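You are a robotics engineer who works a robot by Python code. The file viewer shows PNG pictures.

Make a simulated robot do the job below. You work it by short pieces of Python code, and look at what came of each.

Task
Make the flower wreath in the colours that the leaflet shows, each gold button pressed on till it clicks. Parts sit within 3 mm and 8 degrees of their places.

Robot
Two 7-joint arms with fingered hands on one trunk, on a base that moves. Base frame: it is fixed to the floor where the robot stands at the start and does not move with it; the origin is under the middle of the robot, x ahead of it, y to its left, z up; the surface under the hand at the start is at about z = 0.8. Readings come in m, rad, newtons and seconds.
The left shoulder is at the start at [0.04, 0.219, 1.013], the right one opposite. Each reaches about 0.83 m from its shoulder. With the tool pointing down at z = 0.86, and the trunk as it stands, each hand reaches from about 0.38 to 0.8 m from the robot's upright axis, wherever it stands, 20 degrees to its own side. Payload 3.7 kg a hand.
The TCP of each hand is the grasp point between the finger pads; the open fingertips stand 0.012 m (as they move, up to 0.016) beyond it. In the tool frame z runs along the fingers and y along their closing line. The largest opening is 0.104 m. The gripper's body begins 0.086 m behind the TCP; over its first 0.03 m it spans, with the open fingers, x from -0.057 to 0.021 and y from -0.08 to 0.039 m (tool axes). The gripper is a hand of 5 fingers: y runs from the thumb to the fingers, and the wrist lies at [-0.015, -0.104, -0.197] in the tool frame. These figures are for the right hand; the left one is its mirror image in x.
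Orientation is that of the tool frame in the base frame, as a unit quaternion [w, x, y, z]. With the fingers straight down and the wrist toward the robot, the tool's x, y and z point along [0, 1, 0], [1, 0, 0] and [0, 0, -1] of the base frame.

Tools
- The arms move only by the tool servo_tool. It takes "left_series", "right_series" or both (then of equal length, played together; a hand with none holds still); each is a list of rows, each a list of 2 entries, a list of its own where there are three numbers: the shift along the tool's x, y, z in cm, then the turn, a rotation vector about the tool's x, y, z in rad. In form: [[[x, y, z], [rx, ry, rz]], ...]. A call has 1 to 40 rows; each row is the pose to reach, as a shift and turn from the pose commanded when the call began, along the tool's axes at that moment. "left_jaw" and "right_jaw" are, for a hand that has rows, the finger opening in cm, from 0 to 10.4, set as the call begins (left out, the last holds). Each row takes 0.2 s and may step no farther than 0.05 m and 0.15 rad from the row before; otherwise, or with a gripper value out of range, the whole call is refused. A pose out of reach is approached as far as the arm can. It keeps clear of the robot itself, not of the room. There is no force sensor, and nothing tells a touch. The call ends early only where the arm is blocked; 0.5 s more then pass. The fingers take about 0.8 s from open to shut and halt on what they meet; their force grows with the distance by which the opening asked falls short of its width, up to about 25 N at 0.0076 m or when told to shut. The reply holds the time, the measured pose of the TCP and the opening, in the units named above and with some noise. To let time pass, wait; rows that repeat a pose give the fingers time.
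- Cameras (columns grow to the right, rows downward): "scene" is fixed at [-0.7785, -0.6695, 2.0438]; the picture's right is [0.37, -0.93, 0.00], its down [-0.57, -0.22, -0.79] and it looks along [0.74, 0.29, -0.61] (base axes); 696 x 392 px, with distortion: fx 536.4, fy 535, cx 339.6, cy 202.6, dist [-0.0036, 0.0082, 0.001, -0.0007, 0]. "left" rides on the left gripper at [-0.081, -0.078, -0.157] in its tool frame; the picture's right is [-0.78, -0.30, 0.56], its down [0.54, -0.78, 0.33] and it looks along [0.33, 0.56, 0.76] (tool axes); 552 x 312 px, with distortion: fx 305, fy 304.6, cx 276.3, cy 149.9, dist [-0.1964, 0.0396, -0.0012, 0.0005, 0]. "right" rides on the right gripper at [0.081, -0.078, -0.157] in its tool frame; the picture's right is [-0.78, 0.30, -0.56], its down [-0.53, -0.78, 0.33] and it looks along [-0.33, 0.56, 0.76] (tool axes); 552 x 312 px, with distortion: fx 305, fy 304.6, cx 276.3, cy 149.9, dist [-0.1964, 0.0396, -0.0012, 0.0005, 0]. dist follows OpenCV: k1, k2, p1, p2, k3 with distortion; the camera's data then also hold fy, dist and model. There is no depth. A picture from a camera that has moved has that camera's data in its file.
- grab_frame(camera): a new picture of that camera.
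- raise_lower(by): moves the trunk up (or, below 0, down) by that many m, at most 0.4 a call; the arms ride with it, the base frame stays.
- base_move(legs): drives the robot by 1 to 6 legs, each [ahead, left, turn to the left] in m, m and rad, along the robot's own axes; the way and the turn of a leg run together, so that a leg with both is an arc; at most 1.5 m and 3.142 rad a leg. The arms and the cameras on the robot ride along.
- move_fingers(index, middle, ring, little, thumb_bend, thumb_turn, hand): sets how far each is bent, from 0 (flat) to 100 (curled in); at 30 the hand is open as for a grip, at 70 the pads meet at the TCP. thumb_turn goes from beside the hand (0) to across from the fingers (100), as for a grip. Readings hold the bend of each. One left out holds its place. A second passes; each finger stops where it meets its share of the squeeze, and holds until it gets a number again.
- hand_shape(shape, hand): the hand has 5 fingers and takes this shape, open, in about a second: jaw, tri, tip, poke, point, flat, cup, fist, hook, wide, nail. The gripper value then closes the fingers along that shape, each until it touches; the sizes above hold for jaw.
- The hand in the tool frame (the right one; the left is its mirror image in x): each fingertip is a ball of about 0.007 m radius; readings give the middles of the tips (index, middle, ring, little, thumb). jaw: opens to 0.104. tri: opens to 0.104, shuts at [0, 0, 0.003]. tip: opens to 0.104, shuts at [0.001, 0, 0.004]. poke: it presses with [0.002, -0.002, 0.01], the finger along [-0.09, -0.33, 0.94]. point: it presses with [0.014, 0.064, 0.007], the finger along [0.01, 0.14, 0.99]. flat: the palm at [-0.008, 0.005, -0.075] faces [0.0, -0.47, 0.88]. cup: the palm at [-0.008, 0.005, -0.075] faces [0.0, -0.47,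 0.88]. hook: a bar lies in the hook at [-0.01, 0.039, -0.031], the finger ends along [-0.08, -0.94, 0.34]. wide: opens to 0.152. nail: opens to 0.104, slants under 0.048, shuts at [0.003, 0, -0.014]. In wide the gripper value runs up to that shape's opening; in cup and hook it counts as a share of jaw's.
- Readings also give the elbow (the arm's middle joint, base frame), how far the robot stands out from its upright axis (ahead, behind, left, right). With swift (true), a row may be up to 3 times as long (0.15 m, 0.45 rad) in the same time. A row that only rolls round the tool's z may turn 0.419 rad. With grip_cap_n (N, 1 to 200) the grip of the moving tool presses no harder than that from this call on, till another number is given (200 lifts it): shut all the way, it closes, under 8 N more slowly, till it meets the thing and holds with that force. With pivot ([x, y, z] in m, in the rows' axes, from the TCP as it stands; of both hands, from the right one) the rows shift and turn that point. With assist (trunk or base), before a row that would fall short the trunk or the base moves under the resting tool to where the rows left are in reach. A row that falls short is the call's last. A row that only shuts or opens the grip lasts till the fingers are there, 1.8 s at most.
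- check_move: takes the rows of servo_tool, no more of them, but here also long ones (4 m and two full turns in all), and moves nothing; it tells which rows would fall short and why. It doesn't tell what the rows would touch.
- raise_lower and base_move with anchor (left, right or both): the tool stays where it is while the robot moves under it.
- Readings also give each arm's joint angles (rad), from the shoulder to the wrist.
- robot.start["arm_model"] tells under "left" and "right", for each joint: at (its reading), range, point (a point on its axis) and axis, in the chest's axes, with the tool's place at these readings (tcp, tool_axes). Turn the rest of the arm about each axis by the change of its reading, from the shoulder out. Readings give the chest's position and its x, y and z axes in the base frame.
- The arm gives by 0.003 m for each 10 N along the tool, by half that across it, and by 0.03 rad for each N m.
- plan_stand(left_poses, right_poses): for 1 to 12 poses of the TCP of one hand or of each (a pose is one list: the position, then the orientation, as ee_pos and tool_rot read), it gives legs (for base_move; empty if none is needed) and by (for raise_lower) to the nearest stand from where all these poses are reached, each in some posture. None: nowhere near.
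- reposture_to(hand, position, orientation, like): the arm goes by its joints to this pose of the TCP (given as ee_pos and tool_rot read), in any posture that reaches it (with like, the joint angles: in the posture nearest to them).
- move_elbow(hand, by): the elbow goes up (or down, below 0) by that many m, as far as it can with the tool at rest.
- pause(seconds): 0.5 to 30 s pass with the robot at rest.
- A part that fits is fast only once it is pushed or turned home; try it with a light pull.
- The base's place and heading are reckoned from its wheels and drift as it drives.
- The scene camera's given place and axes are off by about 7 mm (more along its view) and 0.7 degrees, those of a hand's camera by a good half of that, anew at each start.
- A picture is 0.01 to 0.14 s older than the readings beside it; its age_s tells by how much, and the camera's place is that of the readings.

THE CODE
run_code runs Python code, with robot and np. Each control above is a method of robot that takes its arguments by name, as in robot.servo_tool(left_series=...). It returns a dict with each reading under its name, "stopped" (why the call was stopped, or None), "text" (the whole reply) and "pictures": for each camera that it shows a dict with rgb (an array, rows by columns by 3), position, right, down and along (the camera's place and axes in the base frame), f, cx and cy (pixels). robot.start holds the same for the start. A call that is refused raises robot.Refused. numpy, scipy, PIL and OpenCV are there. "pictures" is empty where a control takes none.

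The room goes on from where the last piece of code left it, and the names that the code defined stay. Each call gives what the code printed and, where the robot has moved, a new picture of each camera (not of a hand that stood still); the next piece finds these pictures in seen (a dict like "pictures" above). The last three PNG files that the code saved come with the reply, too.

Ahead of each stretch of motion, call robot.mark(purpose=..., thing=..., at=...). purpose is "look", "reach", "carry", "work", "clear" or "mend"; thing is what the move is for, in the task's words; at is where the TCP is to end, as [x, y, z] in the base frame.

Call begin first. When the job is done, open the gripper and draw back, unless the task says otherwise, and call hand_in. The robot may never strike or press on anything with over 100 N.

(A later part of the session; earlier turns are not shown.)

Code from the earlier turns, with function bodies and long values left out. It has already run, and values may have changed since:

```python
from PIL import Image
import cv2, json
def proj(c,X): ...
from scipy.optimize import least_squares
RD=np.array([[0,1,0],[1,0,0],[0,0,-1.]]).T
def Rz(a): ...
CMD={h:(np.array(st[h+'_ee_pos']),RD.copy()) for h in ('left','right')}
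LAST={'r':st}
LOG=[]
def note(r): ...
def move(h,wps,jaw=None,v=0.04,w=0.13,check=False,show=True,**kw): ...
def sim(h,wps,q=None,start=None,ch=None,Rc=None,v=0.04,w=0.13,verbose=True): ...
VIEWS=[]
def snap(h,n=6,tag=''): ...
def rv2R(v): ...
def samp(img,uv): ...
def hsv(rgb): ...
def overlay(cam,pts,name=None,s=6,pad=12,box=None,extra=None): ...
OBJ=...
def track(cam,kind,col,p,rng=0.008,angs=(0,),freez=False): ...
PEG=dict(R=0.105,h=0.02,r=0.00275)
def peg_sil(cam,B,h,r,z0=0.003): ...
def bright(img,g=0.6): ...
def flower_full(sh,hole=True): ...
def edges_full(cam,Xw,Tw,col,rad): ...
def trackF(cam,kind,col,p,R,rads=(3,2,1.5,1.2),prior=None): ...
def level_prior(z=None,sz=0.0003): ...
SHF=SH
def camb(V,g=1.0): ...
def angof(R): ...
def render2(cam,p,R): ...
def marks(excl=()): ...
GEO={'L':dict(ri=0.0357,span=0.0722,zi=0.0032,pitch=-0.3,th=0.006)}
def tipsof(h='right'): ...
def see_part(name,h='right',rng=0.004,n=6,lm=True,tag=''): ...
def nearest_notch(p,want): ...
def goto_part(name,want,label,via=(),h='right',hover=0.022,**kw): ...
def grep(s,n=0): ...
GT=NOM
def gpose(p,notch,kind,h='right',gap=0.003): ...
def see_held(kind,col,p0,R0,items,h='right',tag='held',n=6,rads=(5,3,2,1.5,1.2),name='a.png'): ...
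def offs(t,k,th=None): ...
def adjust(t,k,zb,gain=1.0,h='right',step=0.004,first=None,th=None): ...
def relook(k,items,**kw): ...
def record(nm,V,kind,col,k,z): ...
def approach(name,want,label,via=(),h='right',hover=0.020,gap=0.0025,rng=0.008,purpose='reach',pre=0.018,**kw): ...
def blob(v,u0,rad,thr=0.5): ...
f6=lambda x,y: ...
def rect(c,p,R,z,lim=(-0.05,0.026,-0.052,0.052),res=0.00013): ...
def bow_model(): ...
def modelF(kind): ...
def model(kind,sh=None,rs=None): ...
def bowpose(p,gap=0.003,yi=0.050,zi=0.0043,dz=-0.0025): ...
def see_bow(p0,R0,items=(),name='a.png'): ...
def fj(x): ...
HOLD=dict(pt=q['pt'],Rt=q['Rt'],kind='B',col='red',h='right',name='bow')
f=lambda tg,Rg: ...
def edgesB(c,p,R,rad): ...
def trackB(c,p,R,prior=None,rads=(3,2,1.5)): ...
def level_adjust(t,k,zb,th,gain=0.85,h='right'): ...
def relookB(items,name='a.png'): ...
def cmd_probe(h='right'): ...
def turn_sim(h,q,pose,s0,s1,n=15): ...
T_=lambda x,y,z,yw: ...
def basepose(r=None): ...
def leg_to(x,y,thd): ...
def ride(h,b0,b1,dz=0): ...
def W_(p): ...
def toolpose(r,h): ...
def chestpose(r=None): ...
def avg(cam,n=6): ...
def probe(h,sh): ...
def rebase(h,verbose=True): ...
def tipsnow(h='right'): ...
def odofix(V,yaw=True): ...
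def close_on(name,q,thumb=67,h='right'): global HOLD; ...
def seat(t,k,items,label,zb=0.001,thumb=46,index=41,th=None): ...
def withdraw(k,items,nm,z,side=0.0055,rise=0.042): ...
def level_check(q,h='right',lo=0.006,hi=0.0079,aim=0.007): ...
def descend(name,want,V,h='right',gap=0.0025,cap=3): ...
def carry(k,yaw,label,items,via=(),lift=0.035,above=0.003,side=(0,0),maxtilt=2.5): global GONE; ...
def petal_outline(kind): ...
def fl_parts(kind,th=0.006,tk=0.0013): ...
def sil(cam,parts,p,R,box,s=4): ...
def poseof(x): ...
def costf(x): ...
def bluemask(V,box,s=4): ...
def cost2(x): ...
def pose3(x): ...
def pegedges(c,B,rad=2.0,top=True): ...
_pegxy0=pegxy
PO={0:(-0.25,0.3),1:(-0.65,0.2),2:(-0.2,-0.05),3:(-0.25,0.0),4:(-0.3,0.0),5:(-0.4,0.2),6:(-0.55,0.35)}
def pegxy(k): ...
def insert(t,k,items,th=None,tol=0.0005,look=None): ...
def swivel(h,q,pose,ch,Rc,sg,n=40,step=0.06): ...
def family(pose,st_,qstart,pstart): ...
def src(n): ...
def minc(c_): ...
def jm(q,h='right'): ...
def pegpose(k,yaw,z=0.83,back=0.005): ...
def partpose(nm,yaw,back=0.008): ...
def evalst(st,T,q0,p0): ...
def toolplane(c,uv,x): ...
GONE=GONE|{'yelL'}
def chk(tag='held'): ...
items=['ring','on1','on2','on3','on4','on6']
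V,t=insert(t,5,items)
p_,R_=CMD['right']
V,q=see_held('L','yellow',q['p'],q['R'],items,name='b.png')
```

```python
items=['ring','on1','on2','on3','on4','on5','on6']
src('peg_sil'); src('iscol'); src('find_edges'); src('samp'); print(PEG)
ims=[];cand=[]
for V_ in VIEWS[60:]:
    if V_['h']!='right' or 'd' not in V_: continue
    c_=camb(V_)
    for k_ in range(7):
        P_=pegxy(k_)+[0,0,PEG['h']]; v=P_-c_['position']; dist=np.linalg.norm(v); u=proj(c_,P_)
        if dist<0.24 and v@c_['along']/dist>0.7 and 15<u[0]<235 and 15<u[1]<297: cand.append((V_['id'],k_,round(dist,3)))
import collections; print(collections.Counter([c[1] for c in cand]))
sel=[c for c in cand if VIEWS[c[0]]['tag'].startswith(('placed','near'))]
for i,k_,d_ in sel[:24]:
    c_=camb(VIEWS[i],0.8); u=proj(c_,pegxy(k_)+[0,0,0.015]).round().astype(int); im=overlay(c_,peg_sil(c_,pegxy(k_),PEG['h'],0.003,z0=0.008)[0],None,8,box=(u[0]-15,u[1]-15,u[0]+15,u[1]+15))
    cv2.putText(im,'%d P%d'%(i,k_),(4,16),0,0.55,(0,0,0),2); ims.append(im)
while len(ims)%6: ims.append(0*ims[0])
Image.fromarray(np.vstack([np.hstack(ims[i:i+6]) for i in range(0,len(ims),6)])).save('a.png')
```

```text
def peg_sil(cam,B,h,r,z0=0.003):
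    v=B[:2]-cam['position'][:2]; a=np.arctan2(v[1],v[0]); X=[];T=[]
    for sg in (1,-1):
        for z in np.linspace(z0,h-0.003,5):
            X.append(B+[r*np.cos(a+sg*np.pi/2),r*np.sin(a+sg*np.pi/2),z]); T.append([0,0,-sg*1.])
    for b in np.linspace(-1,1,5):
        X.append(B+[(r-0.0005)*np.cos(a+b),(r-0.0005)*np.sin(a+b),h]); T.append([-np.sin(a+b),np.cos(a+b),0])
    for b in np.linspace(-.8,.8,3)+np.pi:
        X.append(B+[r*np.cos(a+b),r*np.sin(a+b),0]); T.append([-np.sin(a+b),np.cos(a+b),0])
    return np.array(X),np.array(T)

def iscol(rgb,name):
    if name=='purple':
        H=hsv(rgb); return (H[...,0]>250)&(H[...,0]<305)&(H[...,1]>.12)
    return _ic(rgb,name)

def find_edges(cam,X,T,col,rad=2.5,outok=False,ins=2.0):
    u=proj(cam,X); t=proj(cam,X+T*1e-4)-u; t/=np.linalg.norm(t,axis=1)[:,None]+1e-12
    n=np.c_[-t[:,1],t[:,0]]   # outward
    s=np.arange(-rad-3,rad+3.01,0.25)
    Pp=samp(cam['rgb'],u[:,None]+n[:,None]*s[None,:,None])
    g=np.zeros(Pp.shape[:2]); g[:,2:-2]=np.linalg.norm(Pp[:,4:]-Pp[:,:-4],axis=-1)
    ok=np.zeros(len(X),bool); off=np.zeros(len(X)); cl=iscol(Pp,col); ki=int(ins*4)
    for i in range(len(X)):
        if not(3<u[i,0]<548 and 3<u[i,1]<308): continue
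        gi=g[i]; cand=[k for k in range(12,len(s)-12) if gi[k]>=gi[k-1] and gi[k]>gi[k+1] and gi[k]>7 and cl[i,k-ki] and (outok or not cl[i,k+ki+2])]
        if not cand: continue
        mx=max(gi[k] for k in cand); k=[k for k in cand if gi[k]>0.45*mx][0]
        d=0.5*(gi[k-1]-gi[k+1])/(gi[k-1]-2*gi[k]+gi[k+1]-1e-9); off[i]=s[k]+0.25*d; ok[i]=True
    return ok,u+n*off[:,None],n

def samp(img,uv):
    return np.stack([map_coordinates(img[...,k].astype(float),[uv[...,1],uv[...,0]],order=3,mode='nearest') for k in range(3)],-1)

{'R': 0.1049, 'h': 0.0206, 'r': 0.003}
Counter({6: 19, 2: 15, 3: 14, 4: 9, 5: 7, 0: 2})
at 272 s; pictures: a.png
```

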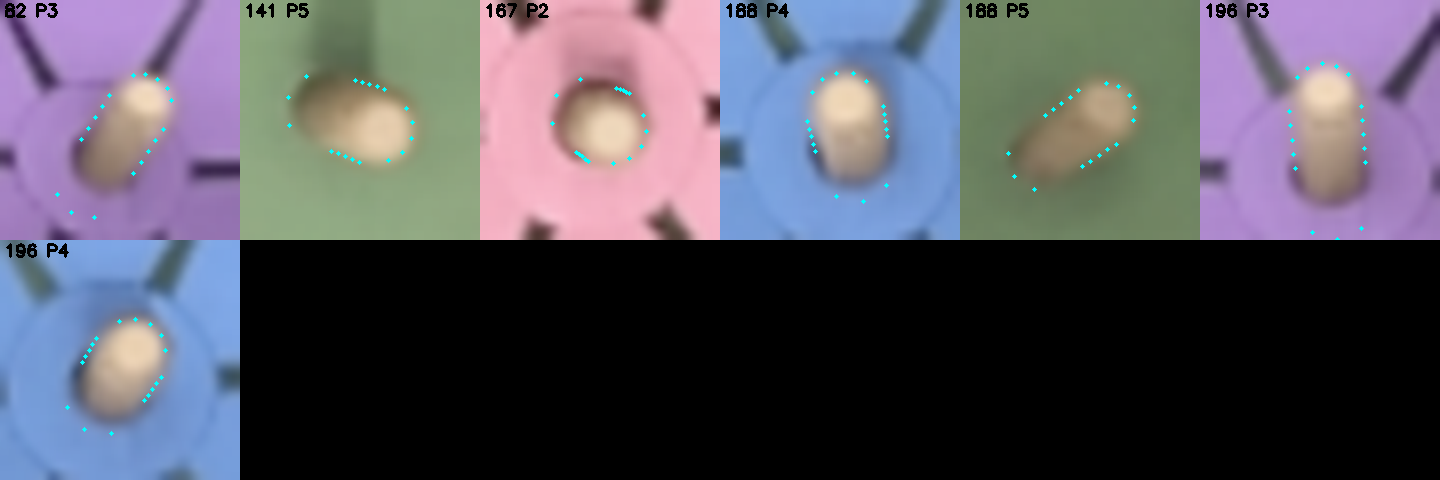

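```python
def pegtop(c_,P_,r0=0.0021):
    """centre of the bright top disc, as an offset in the plane of the top"""
    g=np.linspace(-0.0045,0.0045,61); GX,GY=np.meshgrid(g,g); X=P_+np.c_[GX.ravel(),GY.ravel(),0*GX.ravel()]
    I=samp(c_['rgb'],proj(c_,X)); S=(I[:,0]*0.3+I[:,1]*1.0-0.3*I[:,2]).reshape(61,61); Ii=I.reshape(61,61,3)
    o=np.zeros(2)
    for it in range(4):
        rr=np.hypot(GX-o[0],GY-o[1]); m=S[rr<0.0011].mean(); rim=np.percentile(S[(rr>0.0026)&(rr<0.003)],60)
        w=np.clip((S-(0.35*m+0.65*rim))/(0.45*(m-rim)+1e-6),0,1)*(rr<0.0029)
        if w.sum()<5 or m-rim<8: return None
        o=np.array([(w*GX).sum(),(w*GY).sum()])/w.sum()
    col=Ii[np.hypot(GX-o[0],GY-o[1])<0.0011].mean(0); Hh=hsv(col[None,None].astype(np.uint8))[0,0]
    return o,np.sqrt(w.sum()/np.pi)*0.00015,m-rim,Hh
obs=[]
for V_ in VIEWS[20:]:
    if V_['h']!='right' or 'd' not in V_: continue
    c_=camb(V_)
    for k_ in range(7):
        P_=_pegxy0(k_)+[0,0,PEG['h']]; v=P_-c_['position']; dist=np.linalg.norm(v); u=proj(c_,P_)
        if dist<0.27 and v@c_['along']/dist>0.7 and 10<u[0]<330 and 10<u[1]<300:
            z=pegtop(c_,P_)
            if z is None or not(15<z[3][0]<45) or not(0.12<z[3][1]<0.42) or not(0.0016<z[1]<0.0026) or z[2]<15 or np.hypot(*z[0])>0.0016: continue
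            obs.append((k_,V_['id'],z[0]*1000,v[:2]/-v[2],z[1]*1000,z[2]))
for k_ in range(7):
    L=[o for o in obs if o[0]==k_]
    print('P%d'%k_,PO[k_],len(L))
    for o in L[::max(1,len(L)//8)]: print('    ',o[1],o[2].round(2),'slope',o[3].round(2),round(o[4],2),round(o[5]))
A_=[];b_=[]
for k_,i,o,s,_,_ in obs:
    for a in range(2):
        row=np.zeros(15); row[2*k_+a]=1; row[14]=s[a]; A_.append(row); b_.append(o[a])
A_=np.array(A_);b_=np.array(b_); sol=least_squares(lambda x:np.r_[A_@x-b_,x*0.01],np.zeros(15),loss='soft_l1',f_scale=0.15); print(sol.x[:14].reshape(7,2).round(2),'dh',sol.x[14].round(2),'rms',np.sqrt(np.mean(sol.fun**2)).round(2))
```

```text
P0 (-0.25, 0.3) 13
     121 [-0.68  0.04] slope [0.34 0.75] 1.85 88
     122 [-0.36  0.26] slope [0.35 0.71] 1.82 83
     123 [-0.46  0.05] slope [0.35 0.72] 1.97 66
     124 [-0.64  0.  ] slope [0.41 0.4 ] 1.95 56
     136 [-0.74  0.08] slope [0.87 0.37] 1.94 47
     137 [-0.22  0.3 ] slope [0.89 0.38] 1.85 64
     138 [-0.4   0.35] slope [0.91 0.38] 1.94 56
     139 [-0.52  0.4 ] slope [1.01 0.43] 1.97 45
     140 [-0.57  0.49] slope [1.01 0.43] 1.95 49
     141 [-0.69  0.31] slope [0.79 0.32] 1.87 53
     149 [-0.54  0.01] slope [ 1.16 -0.23] 1.86 25
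     150 [-0.4   0.21] slope [ 1.17 -0.24] 1.76 31
     153 [-0.94 -0.38] slope [0.48 1.18] 2.09 61
P1 (-0.65, 0.2) 22
     106 [-0.62  0.25] slope [0.14 1.03] 1.74 23
     108 [-0.85  0.12] slope [0.12 1.06] 1.93 30
     110 [-0.67 -0.37] slope [0.12 1.11] 1.85 30
     112 [-0.74  0.44] slope [0.12 1.15] 1.69 25
     114 [-0.67  0.35] slope [0.12 1.1 ] 1.72 25
     116 [-0.67  0.34] slope [0.12 1.1 ] 1.75 25
     119 [-0.82  0.2 ] slope [0.06 1.19] 1.67 22
     121 [-0.64  0.22] slope [0.06 1.27] 1.69 22
     123 [-0.75  0.35] slope [0.08 1.24] 1.71 20
     151 [-1.21  0.02] slope [0.64 0.21] 2.04 32
     166 [-1.07  0.5 ] slope [ 0.66 -0.23] 2.23 26
P2 (-0.2, -0.05) 37
     20 [-0.14 -0.12] slope [1.08 0.21] 1.81 37
     25 [-0.54 -0.29] slope [1.17 0.83] 2.04 48
     29 [-0.17 -0.08] slope [1.06 0.21] 1.83 32
     39 [-0.39 -0.47] slope [0.78 0.67] 1.86 45
     44 [-0.29 -0.31] slope [1.18 0.23] 1.92 41
     48 [-0.3 -0.4] slope [1.33 0.25] 1.94 55
     149 [-0.49 -0.28] slope [0.33 0.39] 1.8 45
     159 [-0.56 -0.32] slope [ 0.13 -0.1 ] 1.83 59
     163 [-0.44 -0.27] slope [ 0.09 -0.11] 1.77 57
     167 [-0.48 -0.3 ] slope [ 0.05 -0.11] 1.79 70
P3 (-0.25, 0.0) 28
     24 [-0.02 -0.04] slope [0.56 0.32] 2.01 59
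     27 [-0.2  -0.49] slope [0.25 0.14] 2.08 48
     36 [ 0.1 -0.1] slope [0.52 0.09] 1.91 51
     41 [-0.31 -0.19] slope [0.46 0.31] 2.15 30
     49 [-0.7 -0. ] slope [ 0.58 -0.05] 2.14 25
     79 [-0.37 -0.43] slope [0.69 0.36] 1.89 71
     82 [-0.22 -0.17] slope [0.56 0.31] 1.85 83
     190 [-0.4  -0.52] slope [0.25 0.65] 2.02 74
     193 [-0.37 -0.59] slope [0.28 0.74] 2.03 74
     196 [-0.19 -0.4 ] slope [0.21 0.56] 1.91 83
P4 (-0.3, 0.0) 15
     39 [-0.21 -0.32] slope [ 0.42 -0.14] 1.94 58
     40 [-1.03 -0.1 ] slope [ 0.48 -0.29] 2.36 23
     41 [-0.81  0.05] slope [ 0.48 -0.3 ] 2.21 25
     42 [-0.47 -0.35] slope [ 0.39 -0.24] 2.13 50
     49 [-0.37 -0.16] slope [ 0.6  -0.52] 1.93 31
     82 [-0.18 -0.02] slope [ 0.58 -0.14] 1.95 38
     188 [-0.14 -0.17] slope [0.09 0.26] 1.93 86
     189 [-0.19 -0.17] slope [0.27 0.13] 1.94 87
     190 [-0.26 -0.2 ] slope [0.27 0.14] 1.96 88
     191 [-0.24 -0.18] slope [0.28 0.14] 1.93 88
     192 [-0.32 -0.17] slope [0.28 0.14] 2.0 88
     193 [-0.36 -0.29] slope [0.31 0.16] 2.02 83
     194 [-0.3  -0.22] slope [0.3  0.16] 1.99 85
     195 [-0.31 -0.27] slope [0.31 0.14] 2.0 86
     196 [-0.4  -0.17] slope [0.23 0.11] 2.0 90
P5 (-0.2, 0.15) 9
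     39 [-0.03 -0.55] slope [ 0.82 -0.43] 1.73 27
     42 [ 0.11 -0.23] slope [ 0.79 -0.53] 1.71 48
     136 [-0.58 -0.12] slope [ 0.18 -0.22] 2.03 57
     137 [-0.57 -0.26] slope [ 0.19 -0.23] 2.06 57
     138 [-0.56 -0.25] slope [ 0.19 -0.23] 2.04 62
     139 [-0.26 -0.26] slope [ 0.22 -0.25] 2.03 58
     140 [-0.29 -0.25] slope [ 0.22 -0.25] 2.05 60
     141 [-0.45 -0.13] slope [ 0.16 -0.22] 2.07 59
     188 [-0.17  0.38] slope [0.45 0.  ] 2.01 34
P6 (-0.55, 0.35) 22
     106 [-0.43  0.15] slope [0.18 0.11] 2.04 49
     108 [-0.46  0.32] slope [0.15 0.12] 2.05 50
     110 [-0.58 -0.17] slope [0.16 0.13] 2.04 53
     112 [-0.45  0.16] slope [0.15 0.17] 2.01 60
     114 [-0.36  0.04] slope [0.16 0.19] 2.01 62
     116 [-0.36  0.03] slope [0.16 0.19] 2.01 63
     118 [-0.56 -0.11] slope [0.11 0.19] 2.07 59
     120 [-0.67  0.  ] slope [0.1 0.2] 2.11 62
     122 [-0.49  0.1 ] slope [0.12 0.17] 2.08 66
     124 [-0.91 -0.18] slope [ 0.23 -0.  ] 2.15 45
     140 [-0.53  0.62] slope [ 0.78 -0.1 ] 2.06 29
[[-0.54  0.18]
 [-0.74  0.25]
 [-0.42 -0.33]
 [-0.28 -0.36]
 [-0.32 -0.19]
 [-0.33 -0.22]
 [-0.49  0.1 ]] dh -0.0 rms 0.19
at 272 s; pictures: none, as the robot has not moved
```

```python
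PO.update({0:(-0.54,0.18),1:(-0.74,0.25),2:(-0.42,-0.33),3:(-0.28,-0.36),4:(-0.32,-0.19),5:(-0.33,-0.1),6:(-0.49,0.1)})
GEO['S']=dict(ri=0.0264,span=0.0555,zi=0.0035,pitch=0.0,th=0.0055,win=(0.0060,0.0080,0.0069))
GT['S']=(np.array([0.006,0.037,0.004]),np.array([-0.001,-0.018,0.003]))
pS=OBJ['yelS'][2]; tg,Rg=gpose(pS,nearest_notch(pS,27),'S',gap=0.002); print(tg,angof(Rg@RD.T))
robot.mark(purpose='reach',thing='small yellow flower',at=tg.tolist())
r=note(robot.move_fingers(hand='right',index=47,thumb_bend=53,thumb_turn=100)); print(r['right_bend'],r['right_fingertips'])
W=[(tg+[-0.02,0.003,0.045],Rg,0.05),(tg+[0,0,0.02],Rg,0.02)]
qq,e,w=sim('right',W+[(tg,Rg)])
r=move('right',W); V,q=see_part('yelS',rng=0.006)
qf=trackF(camb(V),'S','yellow',q['p'],q['R'],rads=(2,1.5,1.2)); print(qf['p'],qf['R'][:,2],qf['rms'],qf['ok'].sum())
overlay(camb(V,0.8),modelF('S')[0]@qf['R'].T+qf['p'],'a.png',10); print(tipsnow())
```

```text
[ 0.73538265 -0.10880223  0.8216931 ] 22.58086988990944
[47.0, 100.0, 100.0, 100.0, 50.0, 100.0] [[0.006, 0.0368, 0.0037], [-0.0095, -0.0067, -0.0583], [-0.0248, -0.0101, -0.062], [-0.0363, -0.0087, -0.0673], [0.0004, -0.0296, 0.0029]]
right err 0.0001 {'leaf': 0.254, 'wall': 0.119, 'box': 0.649, 'body': 0.161, 'table': 0.105, 'cam': 0.059} q [ 1.11  1.3  -1.67  1.29  0.93 -0.57  1.1 ] elbow [ 0.492 -0.361  1.172]
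t 275.2 stopped None base [-0.0184, -0.2053, 1.011] chest [-0.0186, -0.2047, 1.2183]
  right [ 0.7361599  -0.10926682  0.8437    ] err mm [ 0.8 -0.5  2. ] rot err [0.003 0.001 0.001] w 0.0519 elbow [0.4909, -0.3753, 1.1797] q [1.176, 1.347, -1.684, 1.347, 0.948, -0.613, 1.07]
no landmarks
   yelS [ 0.7411 -0.1039  0.8142] -0.6 rms 0.41 116 d [0. 0. 0. 0. 0. 0.] tips [(0.0303, 29.2, 0.0245), (0.0364, 27.1, 0.0253)]
[ 0.74153122 -0.10408471  0.81356574] [-0.01317417  0.01006063  0.9998626 ] 0.3979302011265266 116
[[ 0.00527439  0.0373746   0.00385   ]
 [-0.00996789 -0.00682577 -0.05815   ]
 [-0.02497386 -0.00979577 -0.06215   ]
 [-0.03612614 -0.00900423 -0.06715   ]
 [-0.00039868 -0.02992188  0.00285   ]]
at 275 s; pictures: scene, right, a.png
```

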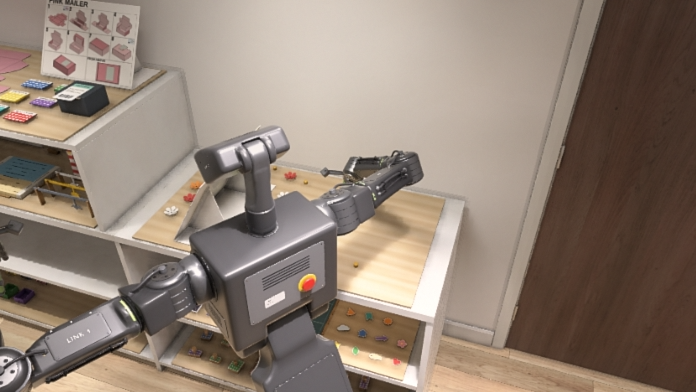

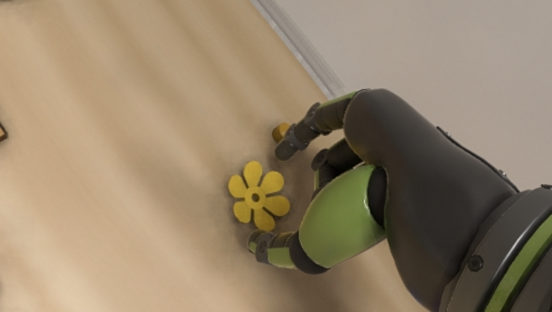

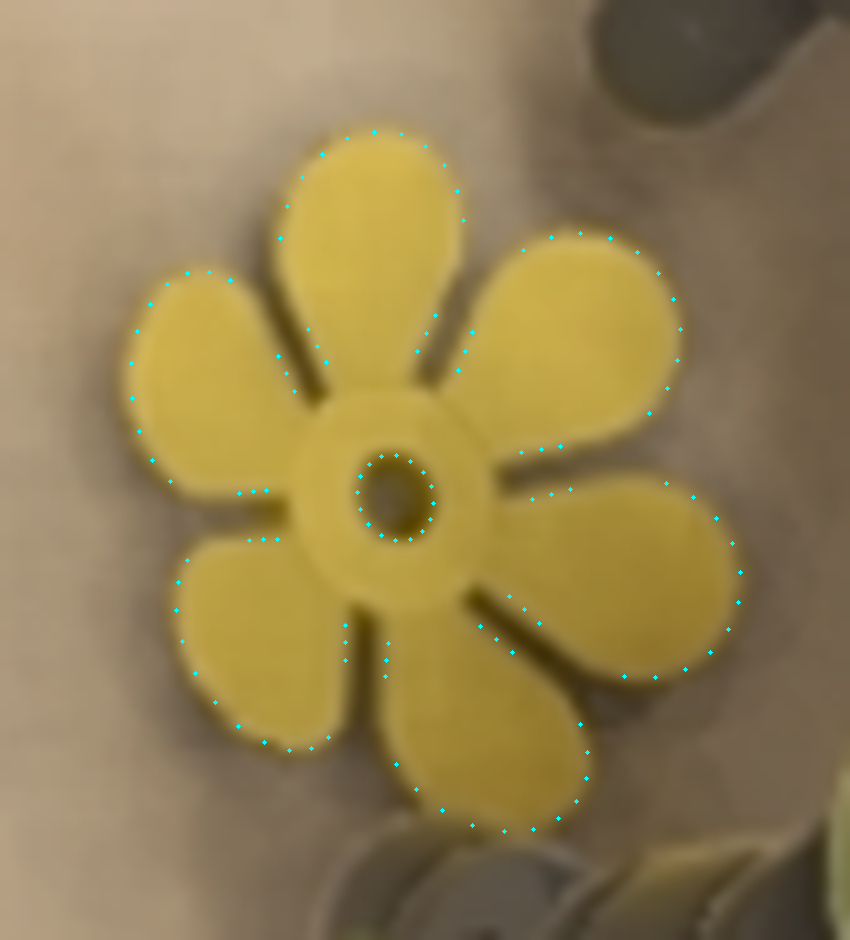

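```python
Vs=snap('right',20,'yelS close'); data=[]
for V_ in VIEWS[20:]:
    if V_['h']!='right': continue
    c_=camb(V_)
    for nm in ('yelS','redA','whA','org','redB'):
        kind,col,p=OBJ[nm][:3]; v=p[:3]-c_['position']; dist=np.linalg.norm(v); u=proj(c_,p[:3])
        if dist<0.30 and v@c_['along']/dist>0.72 and 35<u[0]<265 and 35<u[1]<280:
            t_=track(c_,kind,col,p,0.005)
            if t_ is None: continue
            q_=trackF(c_,'S',col,t_['p'][:3],Rz(np.degrees(t_['p'][3])),rads=(2,1.5,1.2),prior=level_prior(0.8142,0.0007))
            if q_ is not None and q_['ok'].sum()>80 and q_['rms']<0.6: data.append((V_['id'],nm,c_,q_,dist))
print([(d[0],d[1],round(d[4],2),int(d[3]['ok'].sum()),round(d[3]['rms'],2)) for d in data])
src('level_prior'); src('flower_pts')
```

```text
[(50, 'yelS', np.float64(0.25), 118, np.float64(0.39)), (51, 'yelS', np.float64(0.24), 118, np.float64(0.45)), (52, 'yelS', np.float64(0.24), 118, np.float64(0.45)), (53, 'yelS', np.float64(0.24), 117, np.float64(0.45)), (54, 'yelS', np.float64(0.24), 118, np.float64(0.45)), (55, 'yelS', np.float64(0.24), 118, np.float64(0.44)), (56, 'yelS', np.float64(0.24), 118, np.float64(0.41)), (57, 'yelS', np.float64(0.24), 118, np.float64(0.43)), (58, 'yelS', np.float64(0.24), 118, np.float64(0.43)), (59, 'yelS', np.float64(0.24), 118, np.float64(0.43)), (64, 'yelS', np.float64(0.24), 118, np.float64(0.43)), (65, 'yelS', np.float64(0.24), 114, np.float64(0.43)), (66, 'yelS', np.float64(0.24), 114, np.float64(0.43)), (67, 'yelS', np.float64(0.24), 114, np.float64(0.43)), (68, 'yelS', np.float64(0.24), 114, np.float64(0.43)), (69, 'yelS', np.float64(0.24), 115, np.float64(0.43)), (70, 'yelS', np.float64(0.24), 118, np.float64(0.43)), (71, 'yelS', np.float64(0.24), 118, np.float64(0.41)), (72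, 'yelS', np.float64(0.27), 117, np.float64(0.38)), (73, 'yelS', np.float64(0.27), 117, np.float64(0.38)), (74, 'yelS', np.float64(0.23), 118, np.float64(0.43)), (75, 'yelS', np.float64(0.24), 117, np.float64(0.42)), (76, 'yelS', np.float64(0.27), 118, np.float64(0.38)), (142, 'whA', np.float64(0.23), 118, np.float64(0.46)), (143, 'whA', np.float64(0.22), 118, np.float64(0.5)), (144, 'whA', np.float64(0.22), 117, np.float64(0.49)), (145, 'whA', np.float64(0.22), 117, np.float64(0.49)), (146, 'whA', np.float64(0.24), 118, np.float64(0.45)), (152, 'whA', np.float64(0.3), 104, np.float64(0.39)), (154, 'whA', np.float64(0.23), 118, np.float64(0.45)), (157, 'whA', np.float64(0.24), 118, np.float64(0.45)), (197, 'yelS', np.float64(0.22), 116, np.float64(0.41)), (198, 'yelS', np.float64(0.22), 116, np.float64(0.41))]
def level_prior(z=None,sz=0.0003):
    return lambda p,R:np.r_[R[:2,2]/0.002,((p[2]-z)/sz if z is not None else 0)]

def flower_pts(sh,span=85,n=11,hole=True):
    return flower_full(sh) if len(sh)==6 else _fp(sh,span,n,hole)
at 275 s; pictures: none, as the robot has not moved
```

```python
D_=[d for d in data if d[0] in (50,55,66,72,74,142,144,146,154,157,197,198)]
sh=SHF['S'].copy(); PS=[(d[3]['p'].copy(),d[3]['R'].copy()) for d in D_]
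for it in range(3):
    Xf,Tf=flower_full(sh); E=[edges_full(d[2],Xf@R.T+p,Tf@R.T,OBJ[d[1]][1],1.8) for d,(p,R) in zip(D_,PS)]
    def f_(x):
        Xf=flower_full(x[:6])[0]; out=[]
        for j,(d,(p,R),(ok,e,n)) in enumerate(zip(D_,PS,E)):
            y=x[6+6*j:12+6*j]; R2=rv2R(y[3:])@R; p2=p+y[:3]
            out+= [((proj(d[2],Xf[ok]@R2.T+p2)-e[ok])*n[ok]).sum(1),R2[:2,2]/0.006*0.3,[(p2[2]-0.8144)/0.0007*0.5]]
        return np.concatenate(out)
    s=least_squares(f_,np.r_[sh,np.zeros(6*len(D_))],loss='soft_l1',f_scale=0.3,x_scale=[1e-3,1e-3,.03,1e-3,1e-3,1e-3]+([1e-3]*3+[.03]*3)*len(D_))
    sh=s.x[:6]; PS=[(p+s.x[6+6*j:9+6*j],rv2R(s.x[9+6*j:12+6*j])@R) for j,(p,R) in enumerate(PS)]
    print(sh.round(5),np.sqrt(np.mean(s.fun**2)).round(3))
print([(d[0],p.round(4).tolist(),R[:2,2].round(3).tolist()) for d,(p,R) in zip(D_,PS)])
Xf=flower_full(sh)[0]; b=np.linspace(0,2*np.pi,24,endpoint=False); hub=0.009*np.c_[np.cos(b),np.sin(b),0*b]
ims=[]
for j in (11,6):
    p,R=PS[j]; c_=dict(D_[j][2]); c_['rgb']=bright(c_['rgb'],0.8); u=proj(c_,p).round().astype(int)
    ims.append(overlay(c_,np.vstack([Xf,hub])@R.T+p,None,9,box=(u[0]-45,u[1]-48,u[0]+45,u[1]+48)))
Image.fromarray(np.hstack(ims)).save('a.png')
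```

```text
[0.01839 0.00434 0.42799 0.00804 0.0032  0.004  ] 0.176
[0.01843 0.00435 0.42768 0.00802 0.00321 0.00397] 0.175
[0.01842 0.00435 0.42771 0.00802 0.00321 0.00397] 0.166
[(50, [0.7429, -0.1031, 0.8142], [-0.009, -0.002]), (55, [0.743, -0.103, 0.8141], [-0.013, -0.003]), (66, [0.7431, -0.103, 0.8141], [-0.008, -0.003]), (72, [0.7428, -0.1031, 0.8143], [-0.011, -0.004]), (74, [0.7427, -0.1031, 0.8144], [-0.007, -0.001]), (142, [0.6847, 0.1343, 0.8147], [-0.003, -0.007]), (144, [0.6847, 0.1343, 0.8146], [-0.005, -0.006]), (146, [0.6847, 0.1343, 0.8147], [-0.004, -0.004]), (154, [0.6848, 0.1344, 0.8144], [-0.003, -0.006]), (157, [0.6847, 0.1343, 0.8146], [-0.003, -0.004]), (197, [0.7412, -0.1039, 0.8143], [-0.003, 0.002]), (198, [0.7412, -0.104, 0.8143], [-0.004, 0.003])]
at 275 s; pictures: a.png
```

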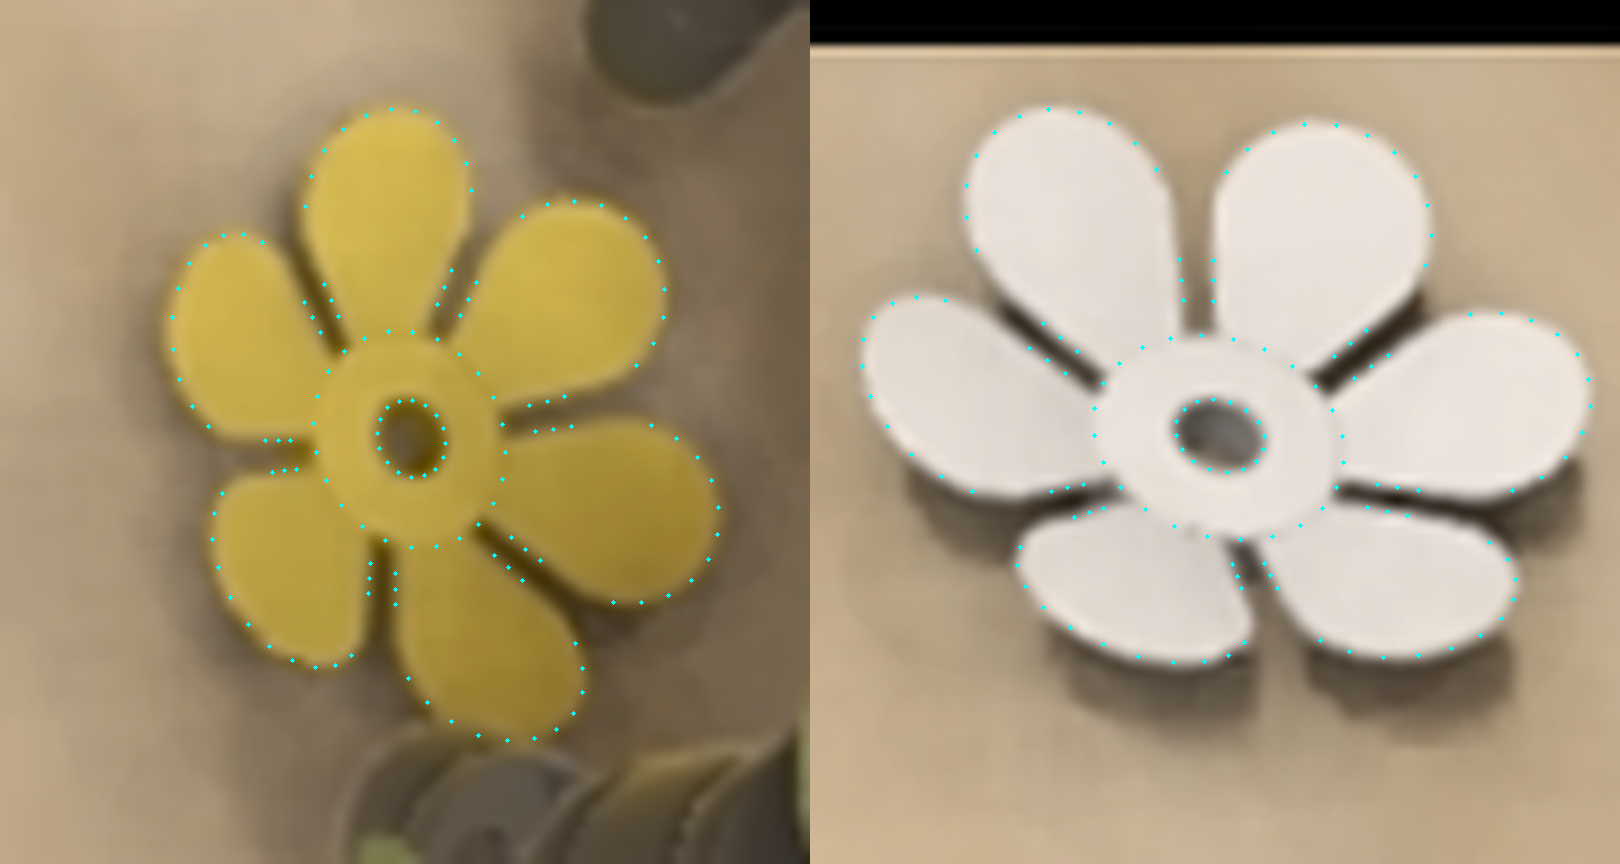

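```python
SHF['S']=sh.copy()
for n_ in OBJ:
    if OBJ[n_][0]=='S': OBJ[n_][2][2]=0.8144
V,q=see_part('yelS'); GEO['S']['win']=(0.0057,0.0076,0.0066)
V,q=descend('yelS',27,V,gap=0.002); print(CMD['right'][0],toolpose(LAST['r'],'right')[0])
```

```text
no landmarks
   yelS [ 0.7411 -0.1039  0.8144] -0.6 rms 0.2 116 d [0. 0. 0. 0. 0. 0.] tips [(0.0302, 29.3, 0.0243), (0.0364, 27.0, 0.0251)]
  tips [[0.0053, 0.0374, 0.0039], [-0.01, -0.0068, -0.0581], [-0.0004, -0.0299, 0.0029]]
  free fit [-0.1  0.   0.1]
no landmarks
  at [ 0.7412 -0.1039  0.8154] axis [-0.004  0.     1.   ] ang -0.5 rms 0.22 114 in tool [0.0022 0.0094 0.0061] 
  tips [[0.0056, 0.0371, 0.0039], [-0.0005, -0.0301, 0.0029]] r,z [[0.028, 0.0022], [0.0396, 0.0034]]
  hub depth in the tool 0.0061
[ 0.73349695 -0.10964745  0.82109535] [ 0.7322603  -0.10957197  0.8215    ]
at 276 s; pictures: scene, right, a.png
```

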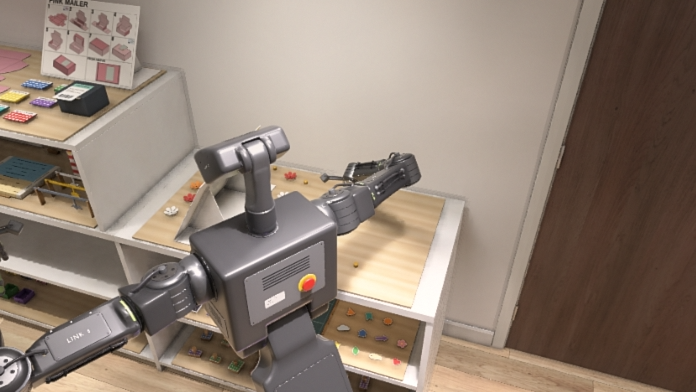

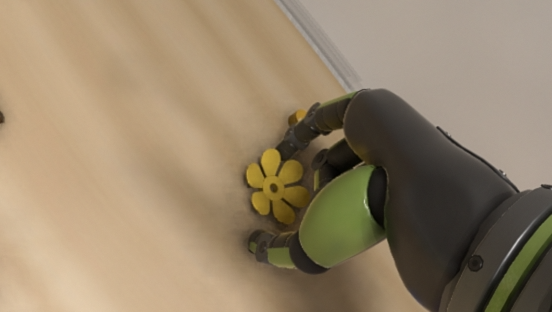

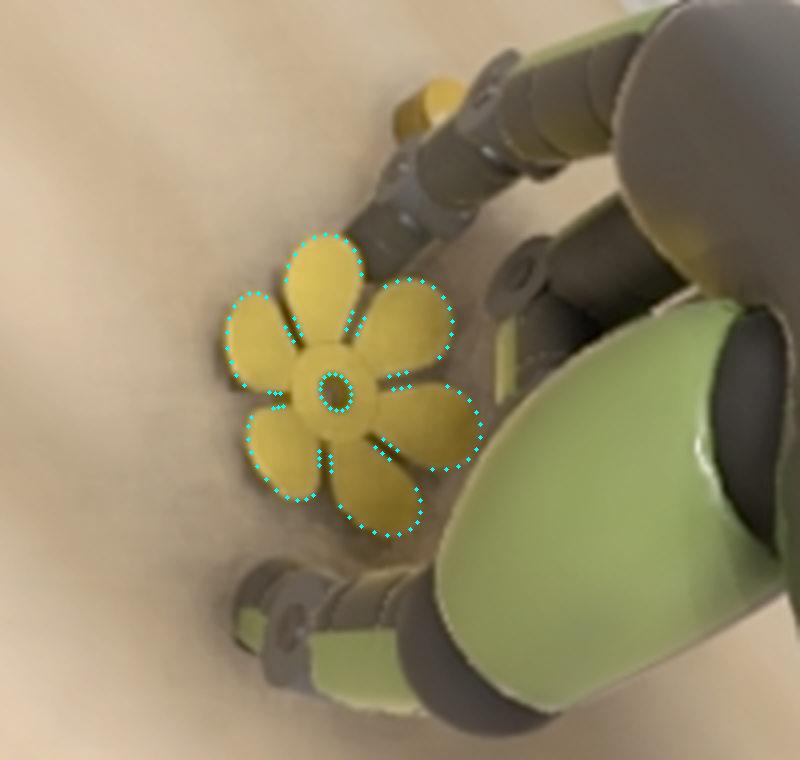

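```python
V,q=close_on('yelS',q,thumb=73)
print(LAST['r']['right_bend'],toolpose(LAST['r'],'right')[0])
```

```text
no landmarks
  at [ 0.7436 -0.103   0.816 ] axis [0.011 0.014 1.   ] ang -1.4 rms 0.31 108 in tool [0.0021 0.0118 0.0057] 
  tips [[0.0061, 0.0384, 0.0039], [-0.0012, -0.0153, 0.0019]] r,z [[0.0269, 0.0023], [0.0274, 0.0033]]
  span 0.0542
[47.0, 100.0, 100.0, 100.0, 63.0, 100.0] [ 0.73246016 -0.1094717   0.8217    ]
at 277 s; pictures: scene, right, a.png
```

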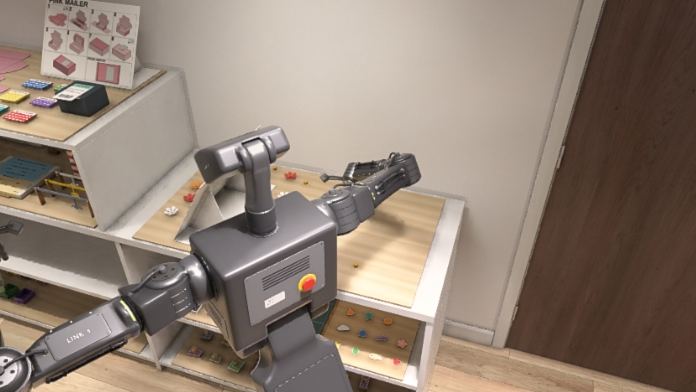

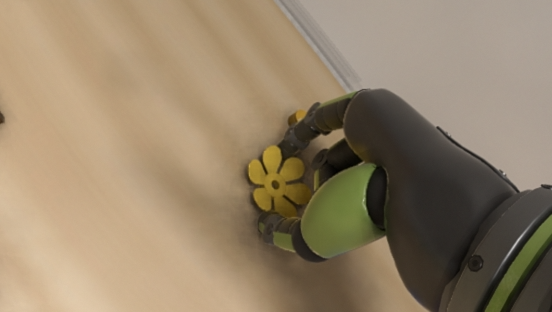

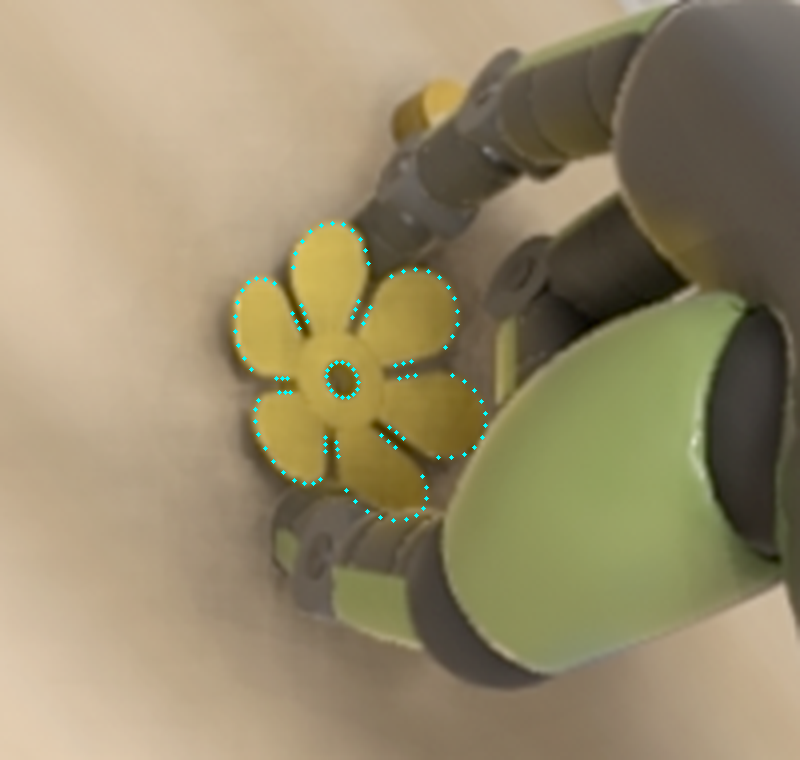

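```python
HOLD['th']=0.0055; GEO['S']['span']=0.055
V,t=carry(3,25,'small yellow flower',items,lift=0.04)
if t is not None: print(offs(t,3,0.0055)*1000)
```

```text
right err 0.0001 {'leaf': 0.125, 'wall': 0.121, 'box': 0.504, 'body': 0.139, 'table': 0.109, 'cam': 0.059} q [ 1.09  0.73 -1.69  2.    0.43 -1.58  2.  ] elbow [ 0.472 -0.197  1.101]
no landmarks
lost
HOLD LOST
at 279 s; pictures: scene, right, a.png
```

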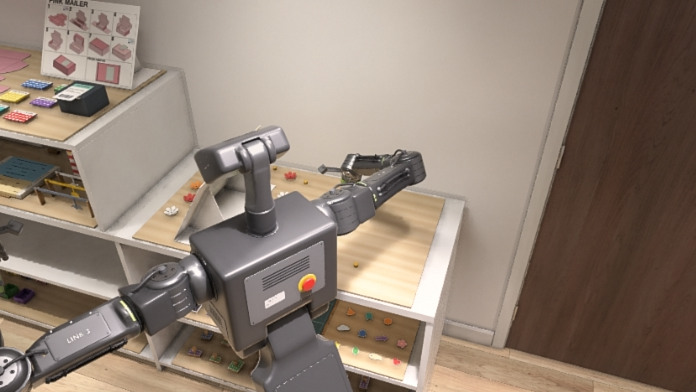

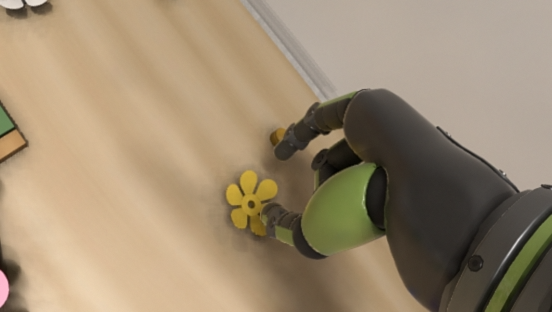

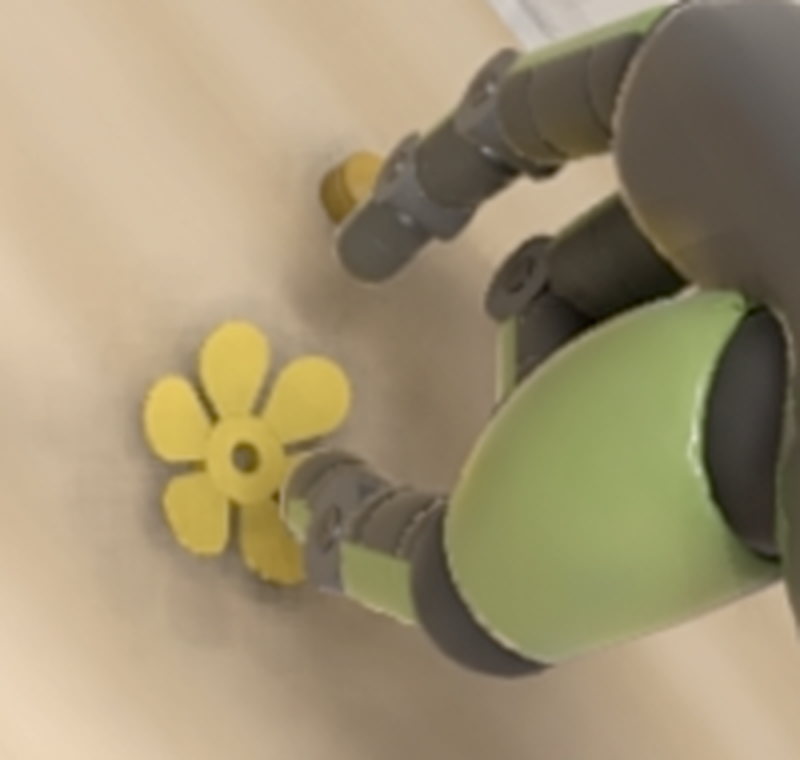

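```python
GONE=GONE-{'yelS'}
V,q=see_part('yelS',rng=0.008)
for r_ in LOG[-4:]: print(r_['time_s'],r_['right_bend'],r_['right_fingertips'][0],r_['right_fingertips'][4],r_['right_gripper_width'],r_['right_ee_pos'])
print(LOG[-2]['text'][:1500])
# ball-in-notch geometry
def notch_r(kind,zb,rb=0.007,th=0.0015):
    Lc,zc,al,rp,rh,w0=SHF[kind]; b=np.radians(np.linspace(-120,120,241)); u=np.array([np.cos(al),0,np.sin(al)]); nn=np.array([-np.sin(al),0,np.cos(al)])
    E=np.array([Lc,0,zc])+rp*np.cos(b)[:,None]*u+rp*np.sin(b)[:,None]*np.array([0,1,0.]); E=np.vstack([E-nn*t for t in np.linspace(0,th,4)])
    for r in np.arange(0.045,0.01,-0.00005):
        C=np.array([r*np.cos(np.pi/6),r*np.sin(np.pi/6),zb]); d=np.linalg.norm(E-C,axis=1)
        if d.min()<rb: n=(E[d.argmin()]-C)/rb; return round(r,4),round(E[d.argmin()][2],4),n.round(2).tolist(),round(float(-n[:2]@[np.cos(np.pi/6),np.sin(np.pi/6)]),2)
for kind in 'LS':
    for zb in (0.001,0.0023,0.0035,0.005,0.0065): print(kind,zb,notch_r(kind,zb))
```

```text
no landmarks
   yelS [ 0.7362 -0.1058  0.8144] 0.0 rms 0.22 97 d [0. 0. 0. 0. 0. 0.] tips [(0.0307, 39.9, 0.0422), (0.0205, 15.6, 0.0449)]
275.2 [47.0, 100.0, 100.0, 100.0, 50.0, 100.0] [0.006, 0.0368, 0.0037] [0.0004, -0.0296, 0.0029] 0.0519 [0.7344, -0.1175, 0.8437]
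276.2 [47.0, 100.0, 100.0, 100.0, 50.0, 100.0] [0.006, 0.0368, 0.0037] [0.0004, -0.0296, 0.0029] 0.0519 [0.7305, -0.1178, 0.8215]
277.5 [47.0, 100.0, 100.0, 100.0, 63.0, 100.0] [0.0057, 0.038, 0.0042] [-0.0009, -0.0162, 0.0012] 0.0387 [0.7307, -0.1177, 0.8217]
278.8 [47.0, 100.0, 100.0, 100.0, 65.0, 100.0] [0.0057, 0.0377, 0.0038] [-0.0013, -0.0119, 0.001] 0.033 [0.7253, -0.1141, 0.86]
time_s: 277.5
left_ee_pos: [-0.2438, 0.3588, 1.1813]
left_tool_rot: [0.003, 0.375, 0.927, 0.001]
left_gripper_width: 0.1037
left_shape: jaw
left_bend: [30.0, 30.0, 30.0, 30.0, 30.0, 97.0]
left_fingertips: [[-0.0057, 0.0578, 0.0034], [0.0112, 0.0594, 0.0045], [0.0286, 0.06, 0.0001], [0.0431, 0.0571, -0.0187], [0.0001, -0.0595, 0.0018]]
left_joint angles: [1.419, 1.747, -0.908, 1.805, 1.796, -1.415, -0.091]
left_elbow: [-0.4696, 0.077, 1.238]
right_ee_pos: [0.7307, -0.1177, 0.8217]
right_tool_rot: [0.0, 0.559, 0.829, 0.002]
right_gripper_width: 0.0387
right_shape: fingers
right_bend: [47.0, 100.0, 100.0, 100.0, 63.0, 100.0]
right_fingertips: [[0.0057, 0.038, 0.0042], [-0.0095, -0.0067, -0.0583], [-0.0248, -0.0101, -0.062], [-0.0363, -0.0087, -0.0673], [-0.0009, -0.0162, 0.0012]]
right_joint angles: [1.127, 1.316, -1.689, 1.316, 0.902, -0.576, 1.138]
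right_elbow: [0.4923, -0.372, 1.1781]
trunk travel left (down, up): [-0.456, 0.016]
robot x, y, heading: [-0.0184, -0.2053, 1.011]
stands out: [0.527, 0.302, 0.592, 0.655]
chest position: [-0.0187, -0.2046, 1.2183]
chest axes: [[0.5295, 0.8483, -0.0009], [-0.8483, 0.5295, 0.0001], [0.0006, 0.0007, 1.0]]
L 0.001 (np.float64(0.0362), np.float64(0.0033), [-0.31, -0.89, 0.33], 0.71)
L 0.0023 (np.float64(0.0366), np.float64(0.0034), [-0.33, -0.93, 0.16], 0.75)
L 0.0035 (np.float64(0.0368), np.float64(0.0035), [-0.29, -0.95, -0.0], 0.73)
L 0.005 (np.float64(0.0366), np.float64(0.0045), [-0.31, -0.94, -0.08], 0.74)
L 0.0065 (np.float64(0.0364), np.float64(0.005), [-0.27, -0.94, -0.21], 0.7)
S 0.001 (np.float64(0.0271), np.float64(0.0037), [-0.4, -0.82, 0.39], 0.76)
S 0.0023 (np.float64(0.0277), np.float64(0.004), [-0.4, -0.88, 0.24], 0.79)
S 0.0035 (np.float64(0.0279), np.float64(0.0041), [-0.4, -0.91, 0.08], 0.8)
S 0.005 (np.float64(0.0279), np.float64(0.0042), [-0.36, -0.92, -0.12], 0.77)
S 0.0065 (np.float64(0.0276), np.float64(0.0052), [-0.35, -0.92, -0.19], 0.76)
at 279 s; pictures: none, as the robot has not moved
```

```python
def pair_s(kind,zb,dx=0.0085,rb=0.006,th=0.0015):
    Lc,zc,al,rp,rh,w0=SHF[kind]; b=np.radians(np.linspace(-120,120,241)); u=np.array([np.cos(al),0,np.sin(al)]); nn=np.array([-np.sin(al),0,np.cos(al)])
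    E=np.array([Lc,0,zc])+rp*np.cos(b)[:,None]*u+rp*np.sin(b)[:,None]*np.array([0,1,0.]); E=np.vstack([E-nn*t for t in np.linspace(0,th,4)])
    for r in np.arange(0.05,0.01,-0.00005):
        C=np.array([r,dx,zb]); d=np.linalg.norm(E-C,axis=1)
        if d.min()<rb: n=(E[d.argmin()]-C)/rb; return round(float(r),4),round(float(E[d.argmin()][2]),4),n.round(2).tolist()
for zb in (0.003,0.0045,0.006): print(zb,pair_s('S',zb),pair_s('S',zb,0,0.0072))
robot.mark(purpose='mend',thing='small yellow flower',at=[0.727,-0.104,0.823])
p_,R_=CMD['right']; pS=OBJ['yelS'][2]
Rg=Rz(np.degrees(pS[3])+1)@RD; tg=pS[:3]-Rg@np.array([-0.002,0.0095,0.008])
r=move('right',[(tg+[0,0,0.022],Rg)],grip_cap_n=200,show=False)
r=note(robot.move_fingers(hand='right',index=45,middle=45,thumb_bend=52,thumb_turn=100)); print(r['right_bend'],r['right_fingertips'])
V,q=see_part('yelS'); print(tipsnow())
```

```text
0.003 (0.0289, 0.0054, [-0.76, -0.5, 0.4]) (0.0327, 0.0063, [-0.88, 0.0, 0.46])
0.0045 (0.0295, 0.0055, [-0.81, -0.56, 0.17]) (0.0333, 0.0063, [-0.97, 0.0, 0.25])
0.006 (0.0296, 0.0056, [-0.8, -0.59, -0.06]) (0.0335, 0.0063, [-0.99, 0.0, 0.04])
[45.0, 82.0, 100.0, 100.0, 50.0, 100.0] [[0.007, 0.0392, 0.0043], [-0.0098, 0.0017, -0.0288], [-0.0248, -0.0101, -0.062], [-0.0363, -0.0087, -0.0673], [-0.0001, -0.031, 0.0026]]
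no landmarks
   yelS [ 0.7349 -0.1061  0.8144] 0.1 rms 0.24 117 d [0. 0. 0. 0. 0. 0.] tips [(0.0327, 19.7, 0.0257), (0.0393, 56.2, 0.0275)]
[[ 0.00616043  0.03871283  0.00385   ]
 [-0.0102262   0.00143712 -0.02915   ]
 [-0.02504249 -0.0098091  -0.06215   ]
 [-0.03605751 -0.0089909  -0.06715   ]
 [ 0.00031742 -0.03139323  0.00285   ]]
at 281 s; pictures: scene, right
```

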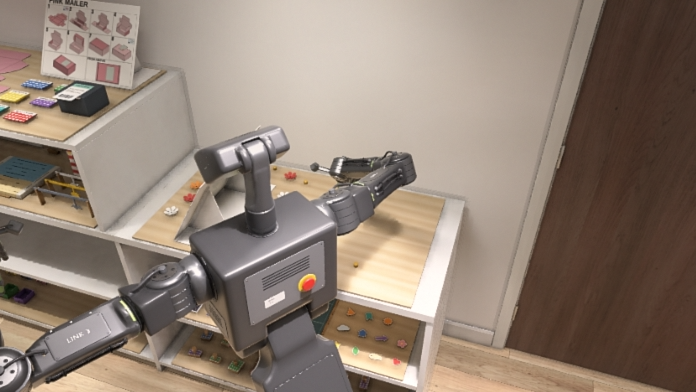

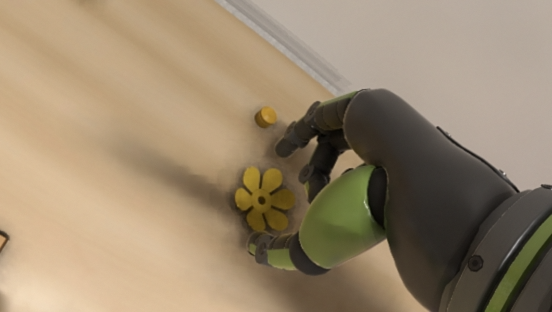

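```python
r=note(robot.move_fingers(hand='right',middle=45)); print(r['time_s'],r['right_bend'],r['right_fingertips'])
if r['right_bend'][1]>47:
    r=note(robot.pause(seconds=1.0)); print(r['time_s'],r['right_bend'],r['right_fingertips'])
V,q=see_part('yelS'); print(tipsnow())
```

```text
282.4 [45.0, 59.0, 100.0, 100.0, 52.0, 100.0] [[0.007, 0.0392, 0.0043], [-0.0113, 0.0281, -0.0069], [-0.0248, -0.0101, -0.062], [-0.0363, -0.0087, -0.0673], [-0.0001, -0.031, 0.0026]]
283.4 [45.0, 46.0, 100.0, 100.0, 50.0, 100.0] [[0.007, 0.0392, 0.0043], [-0.0106, 0.0379, 0.0028], [-0.0248, -0.0101, -0.062], [-0.0363, -0.0087, -0.0673], [-0.0001, -0.031, 0.0026]]
no landmarks
   yelS [ 0.7349 -0.1061  0.8144] 0.1 rms 0.27 118 d [0. 0. 0. 0. 0. 0.] tips [(0.0327, 19.7, 0.0257), (0.0394, 56.2, 0.0275)]
[[ 0.00616043  0.03871283  0.00385   ]
 [-0.01083725  0.03843207  0.00285   ]
 [-0.02504249 -0.0098091  -0.06215   ]
 [-0.03605751 -0.0089909  -0.06715   ]
 [ 0.00031742 -0.03139323  0.00285   ]]
at 283 s; pictures: scene
```

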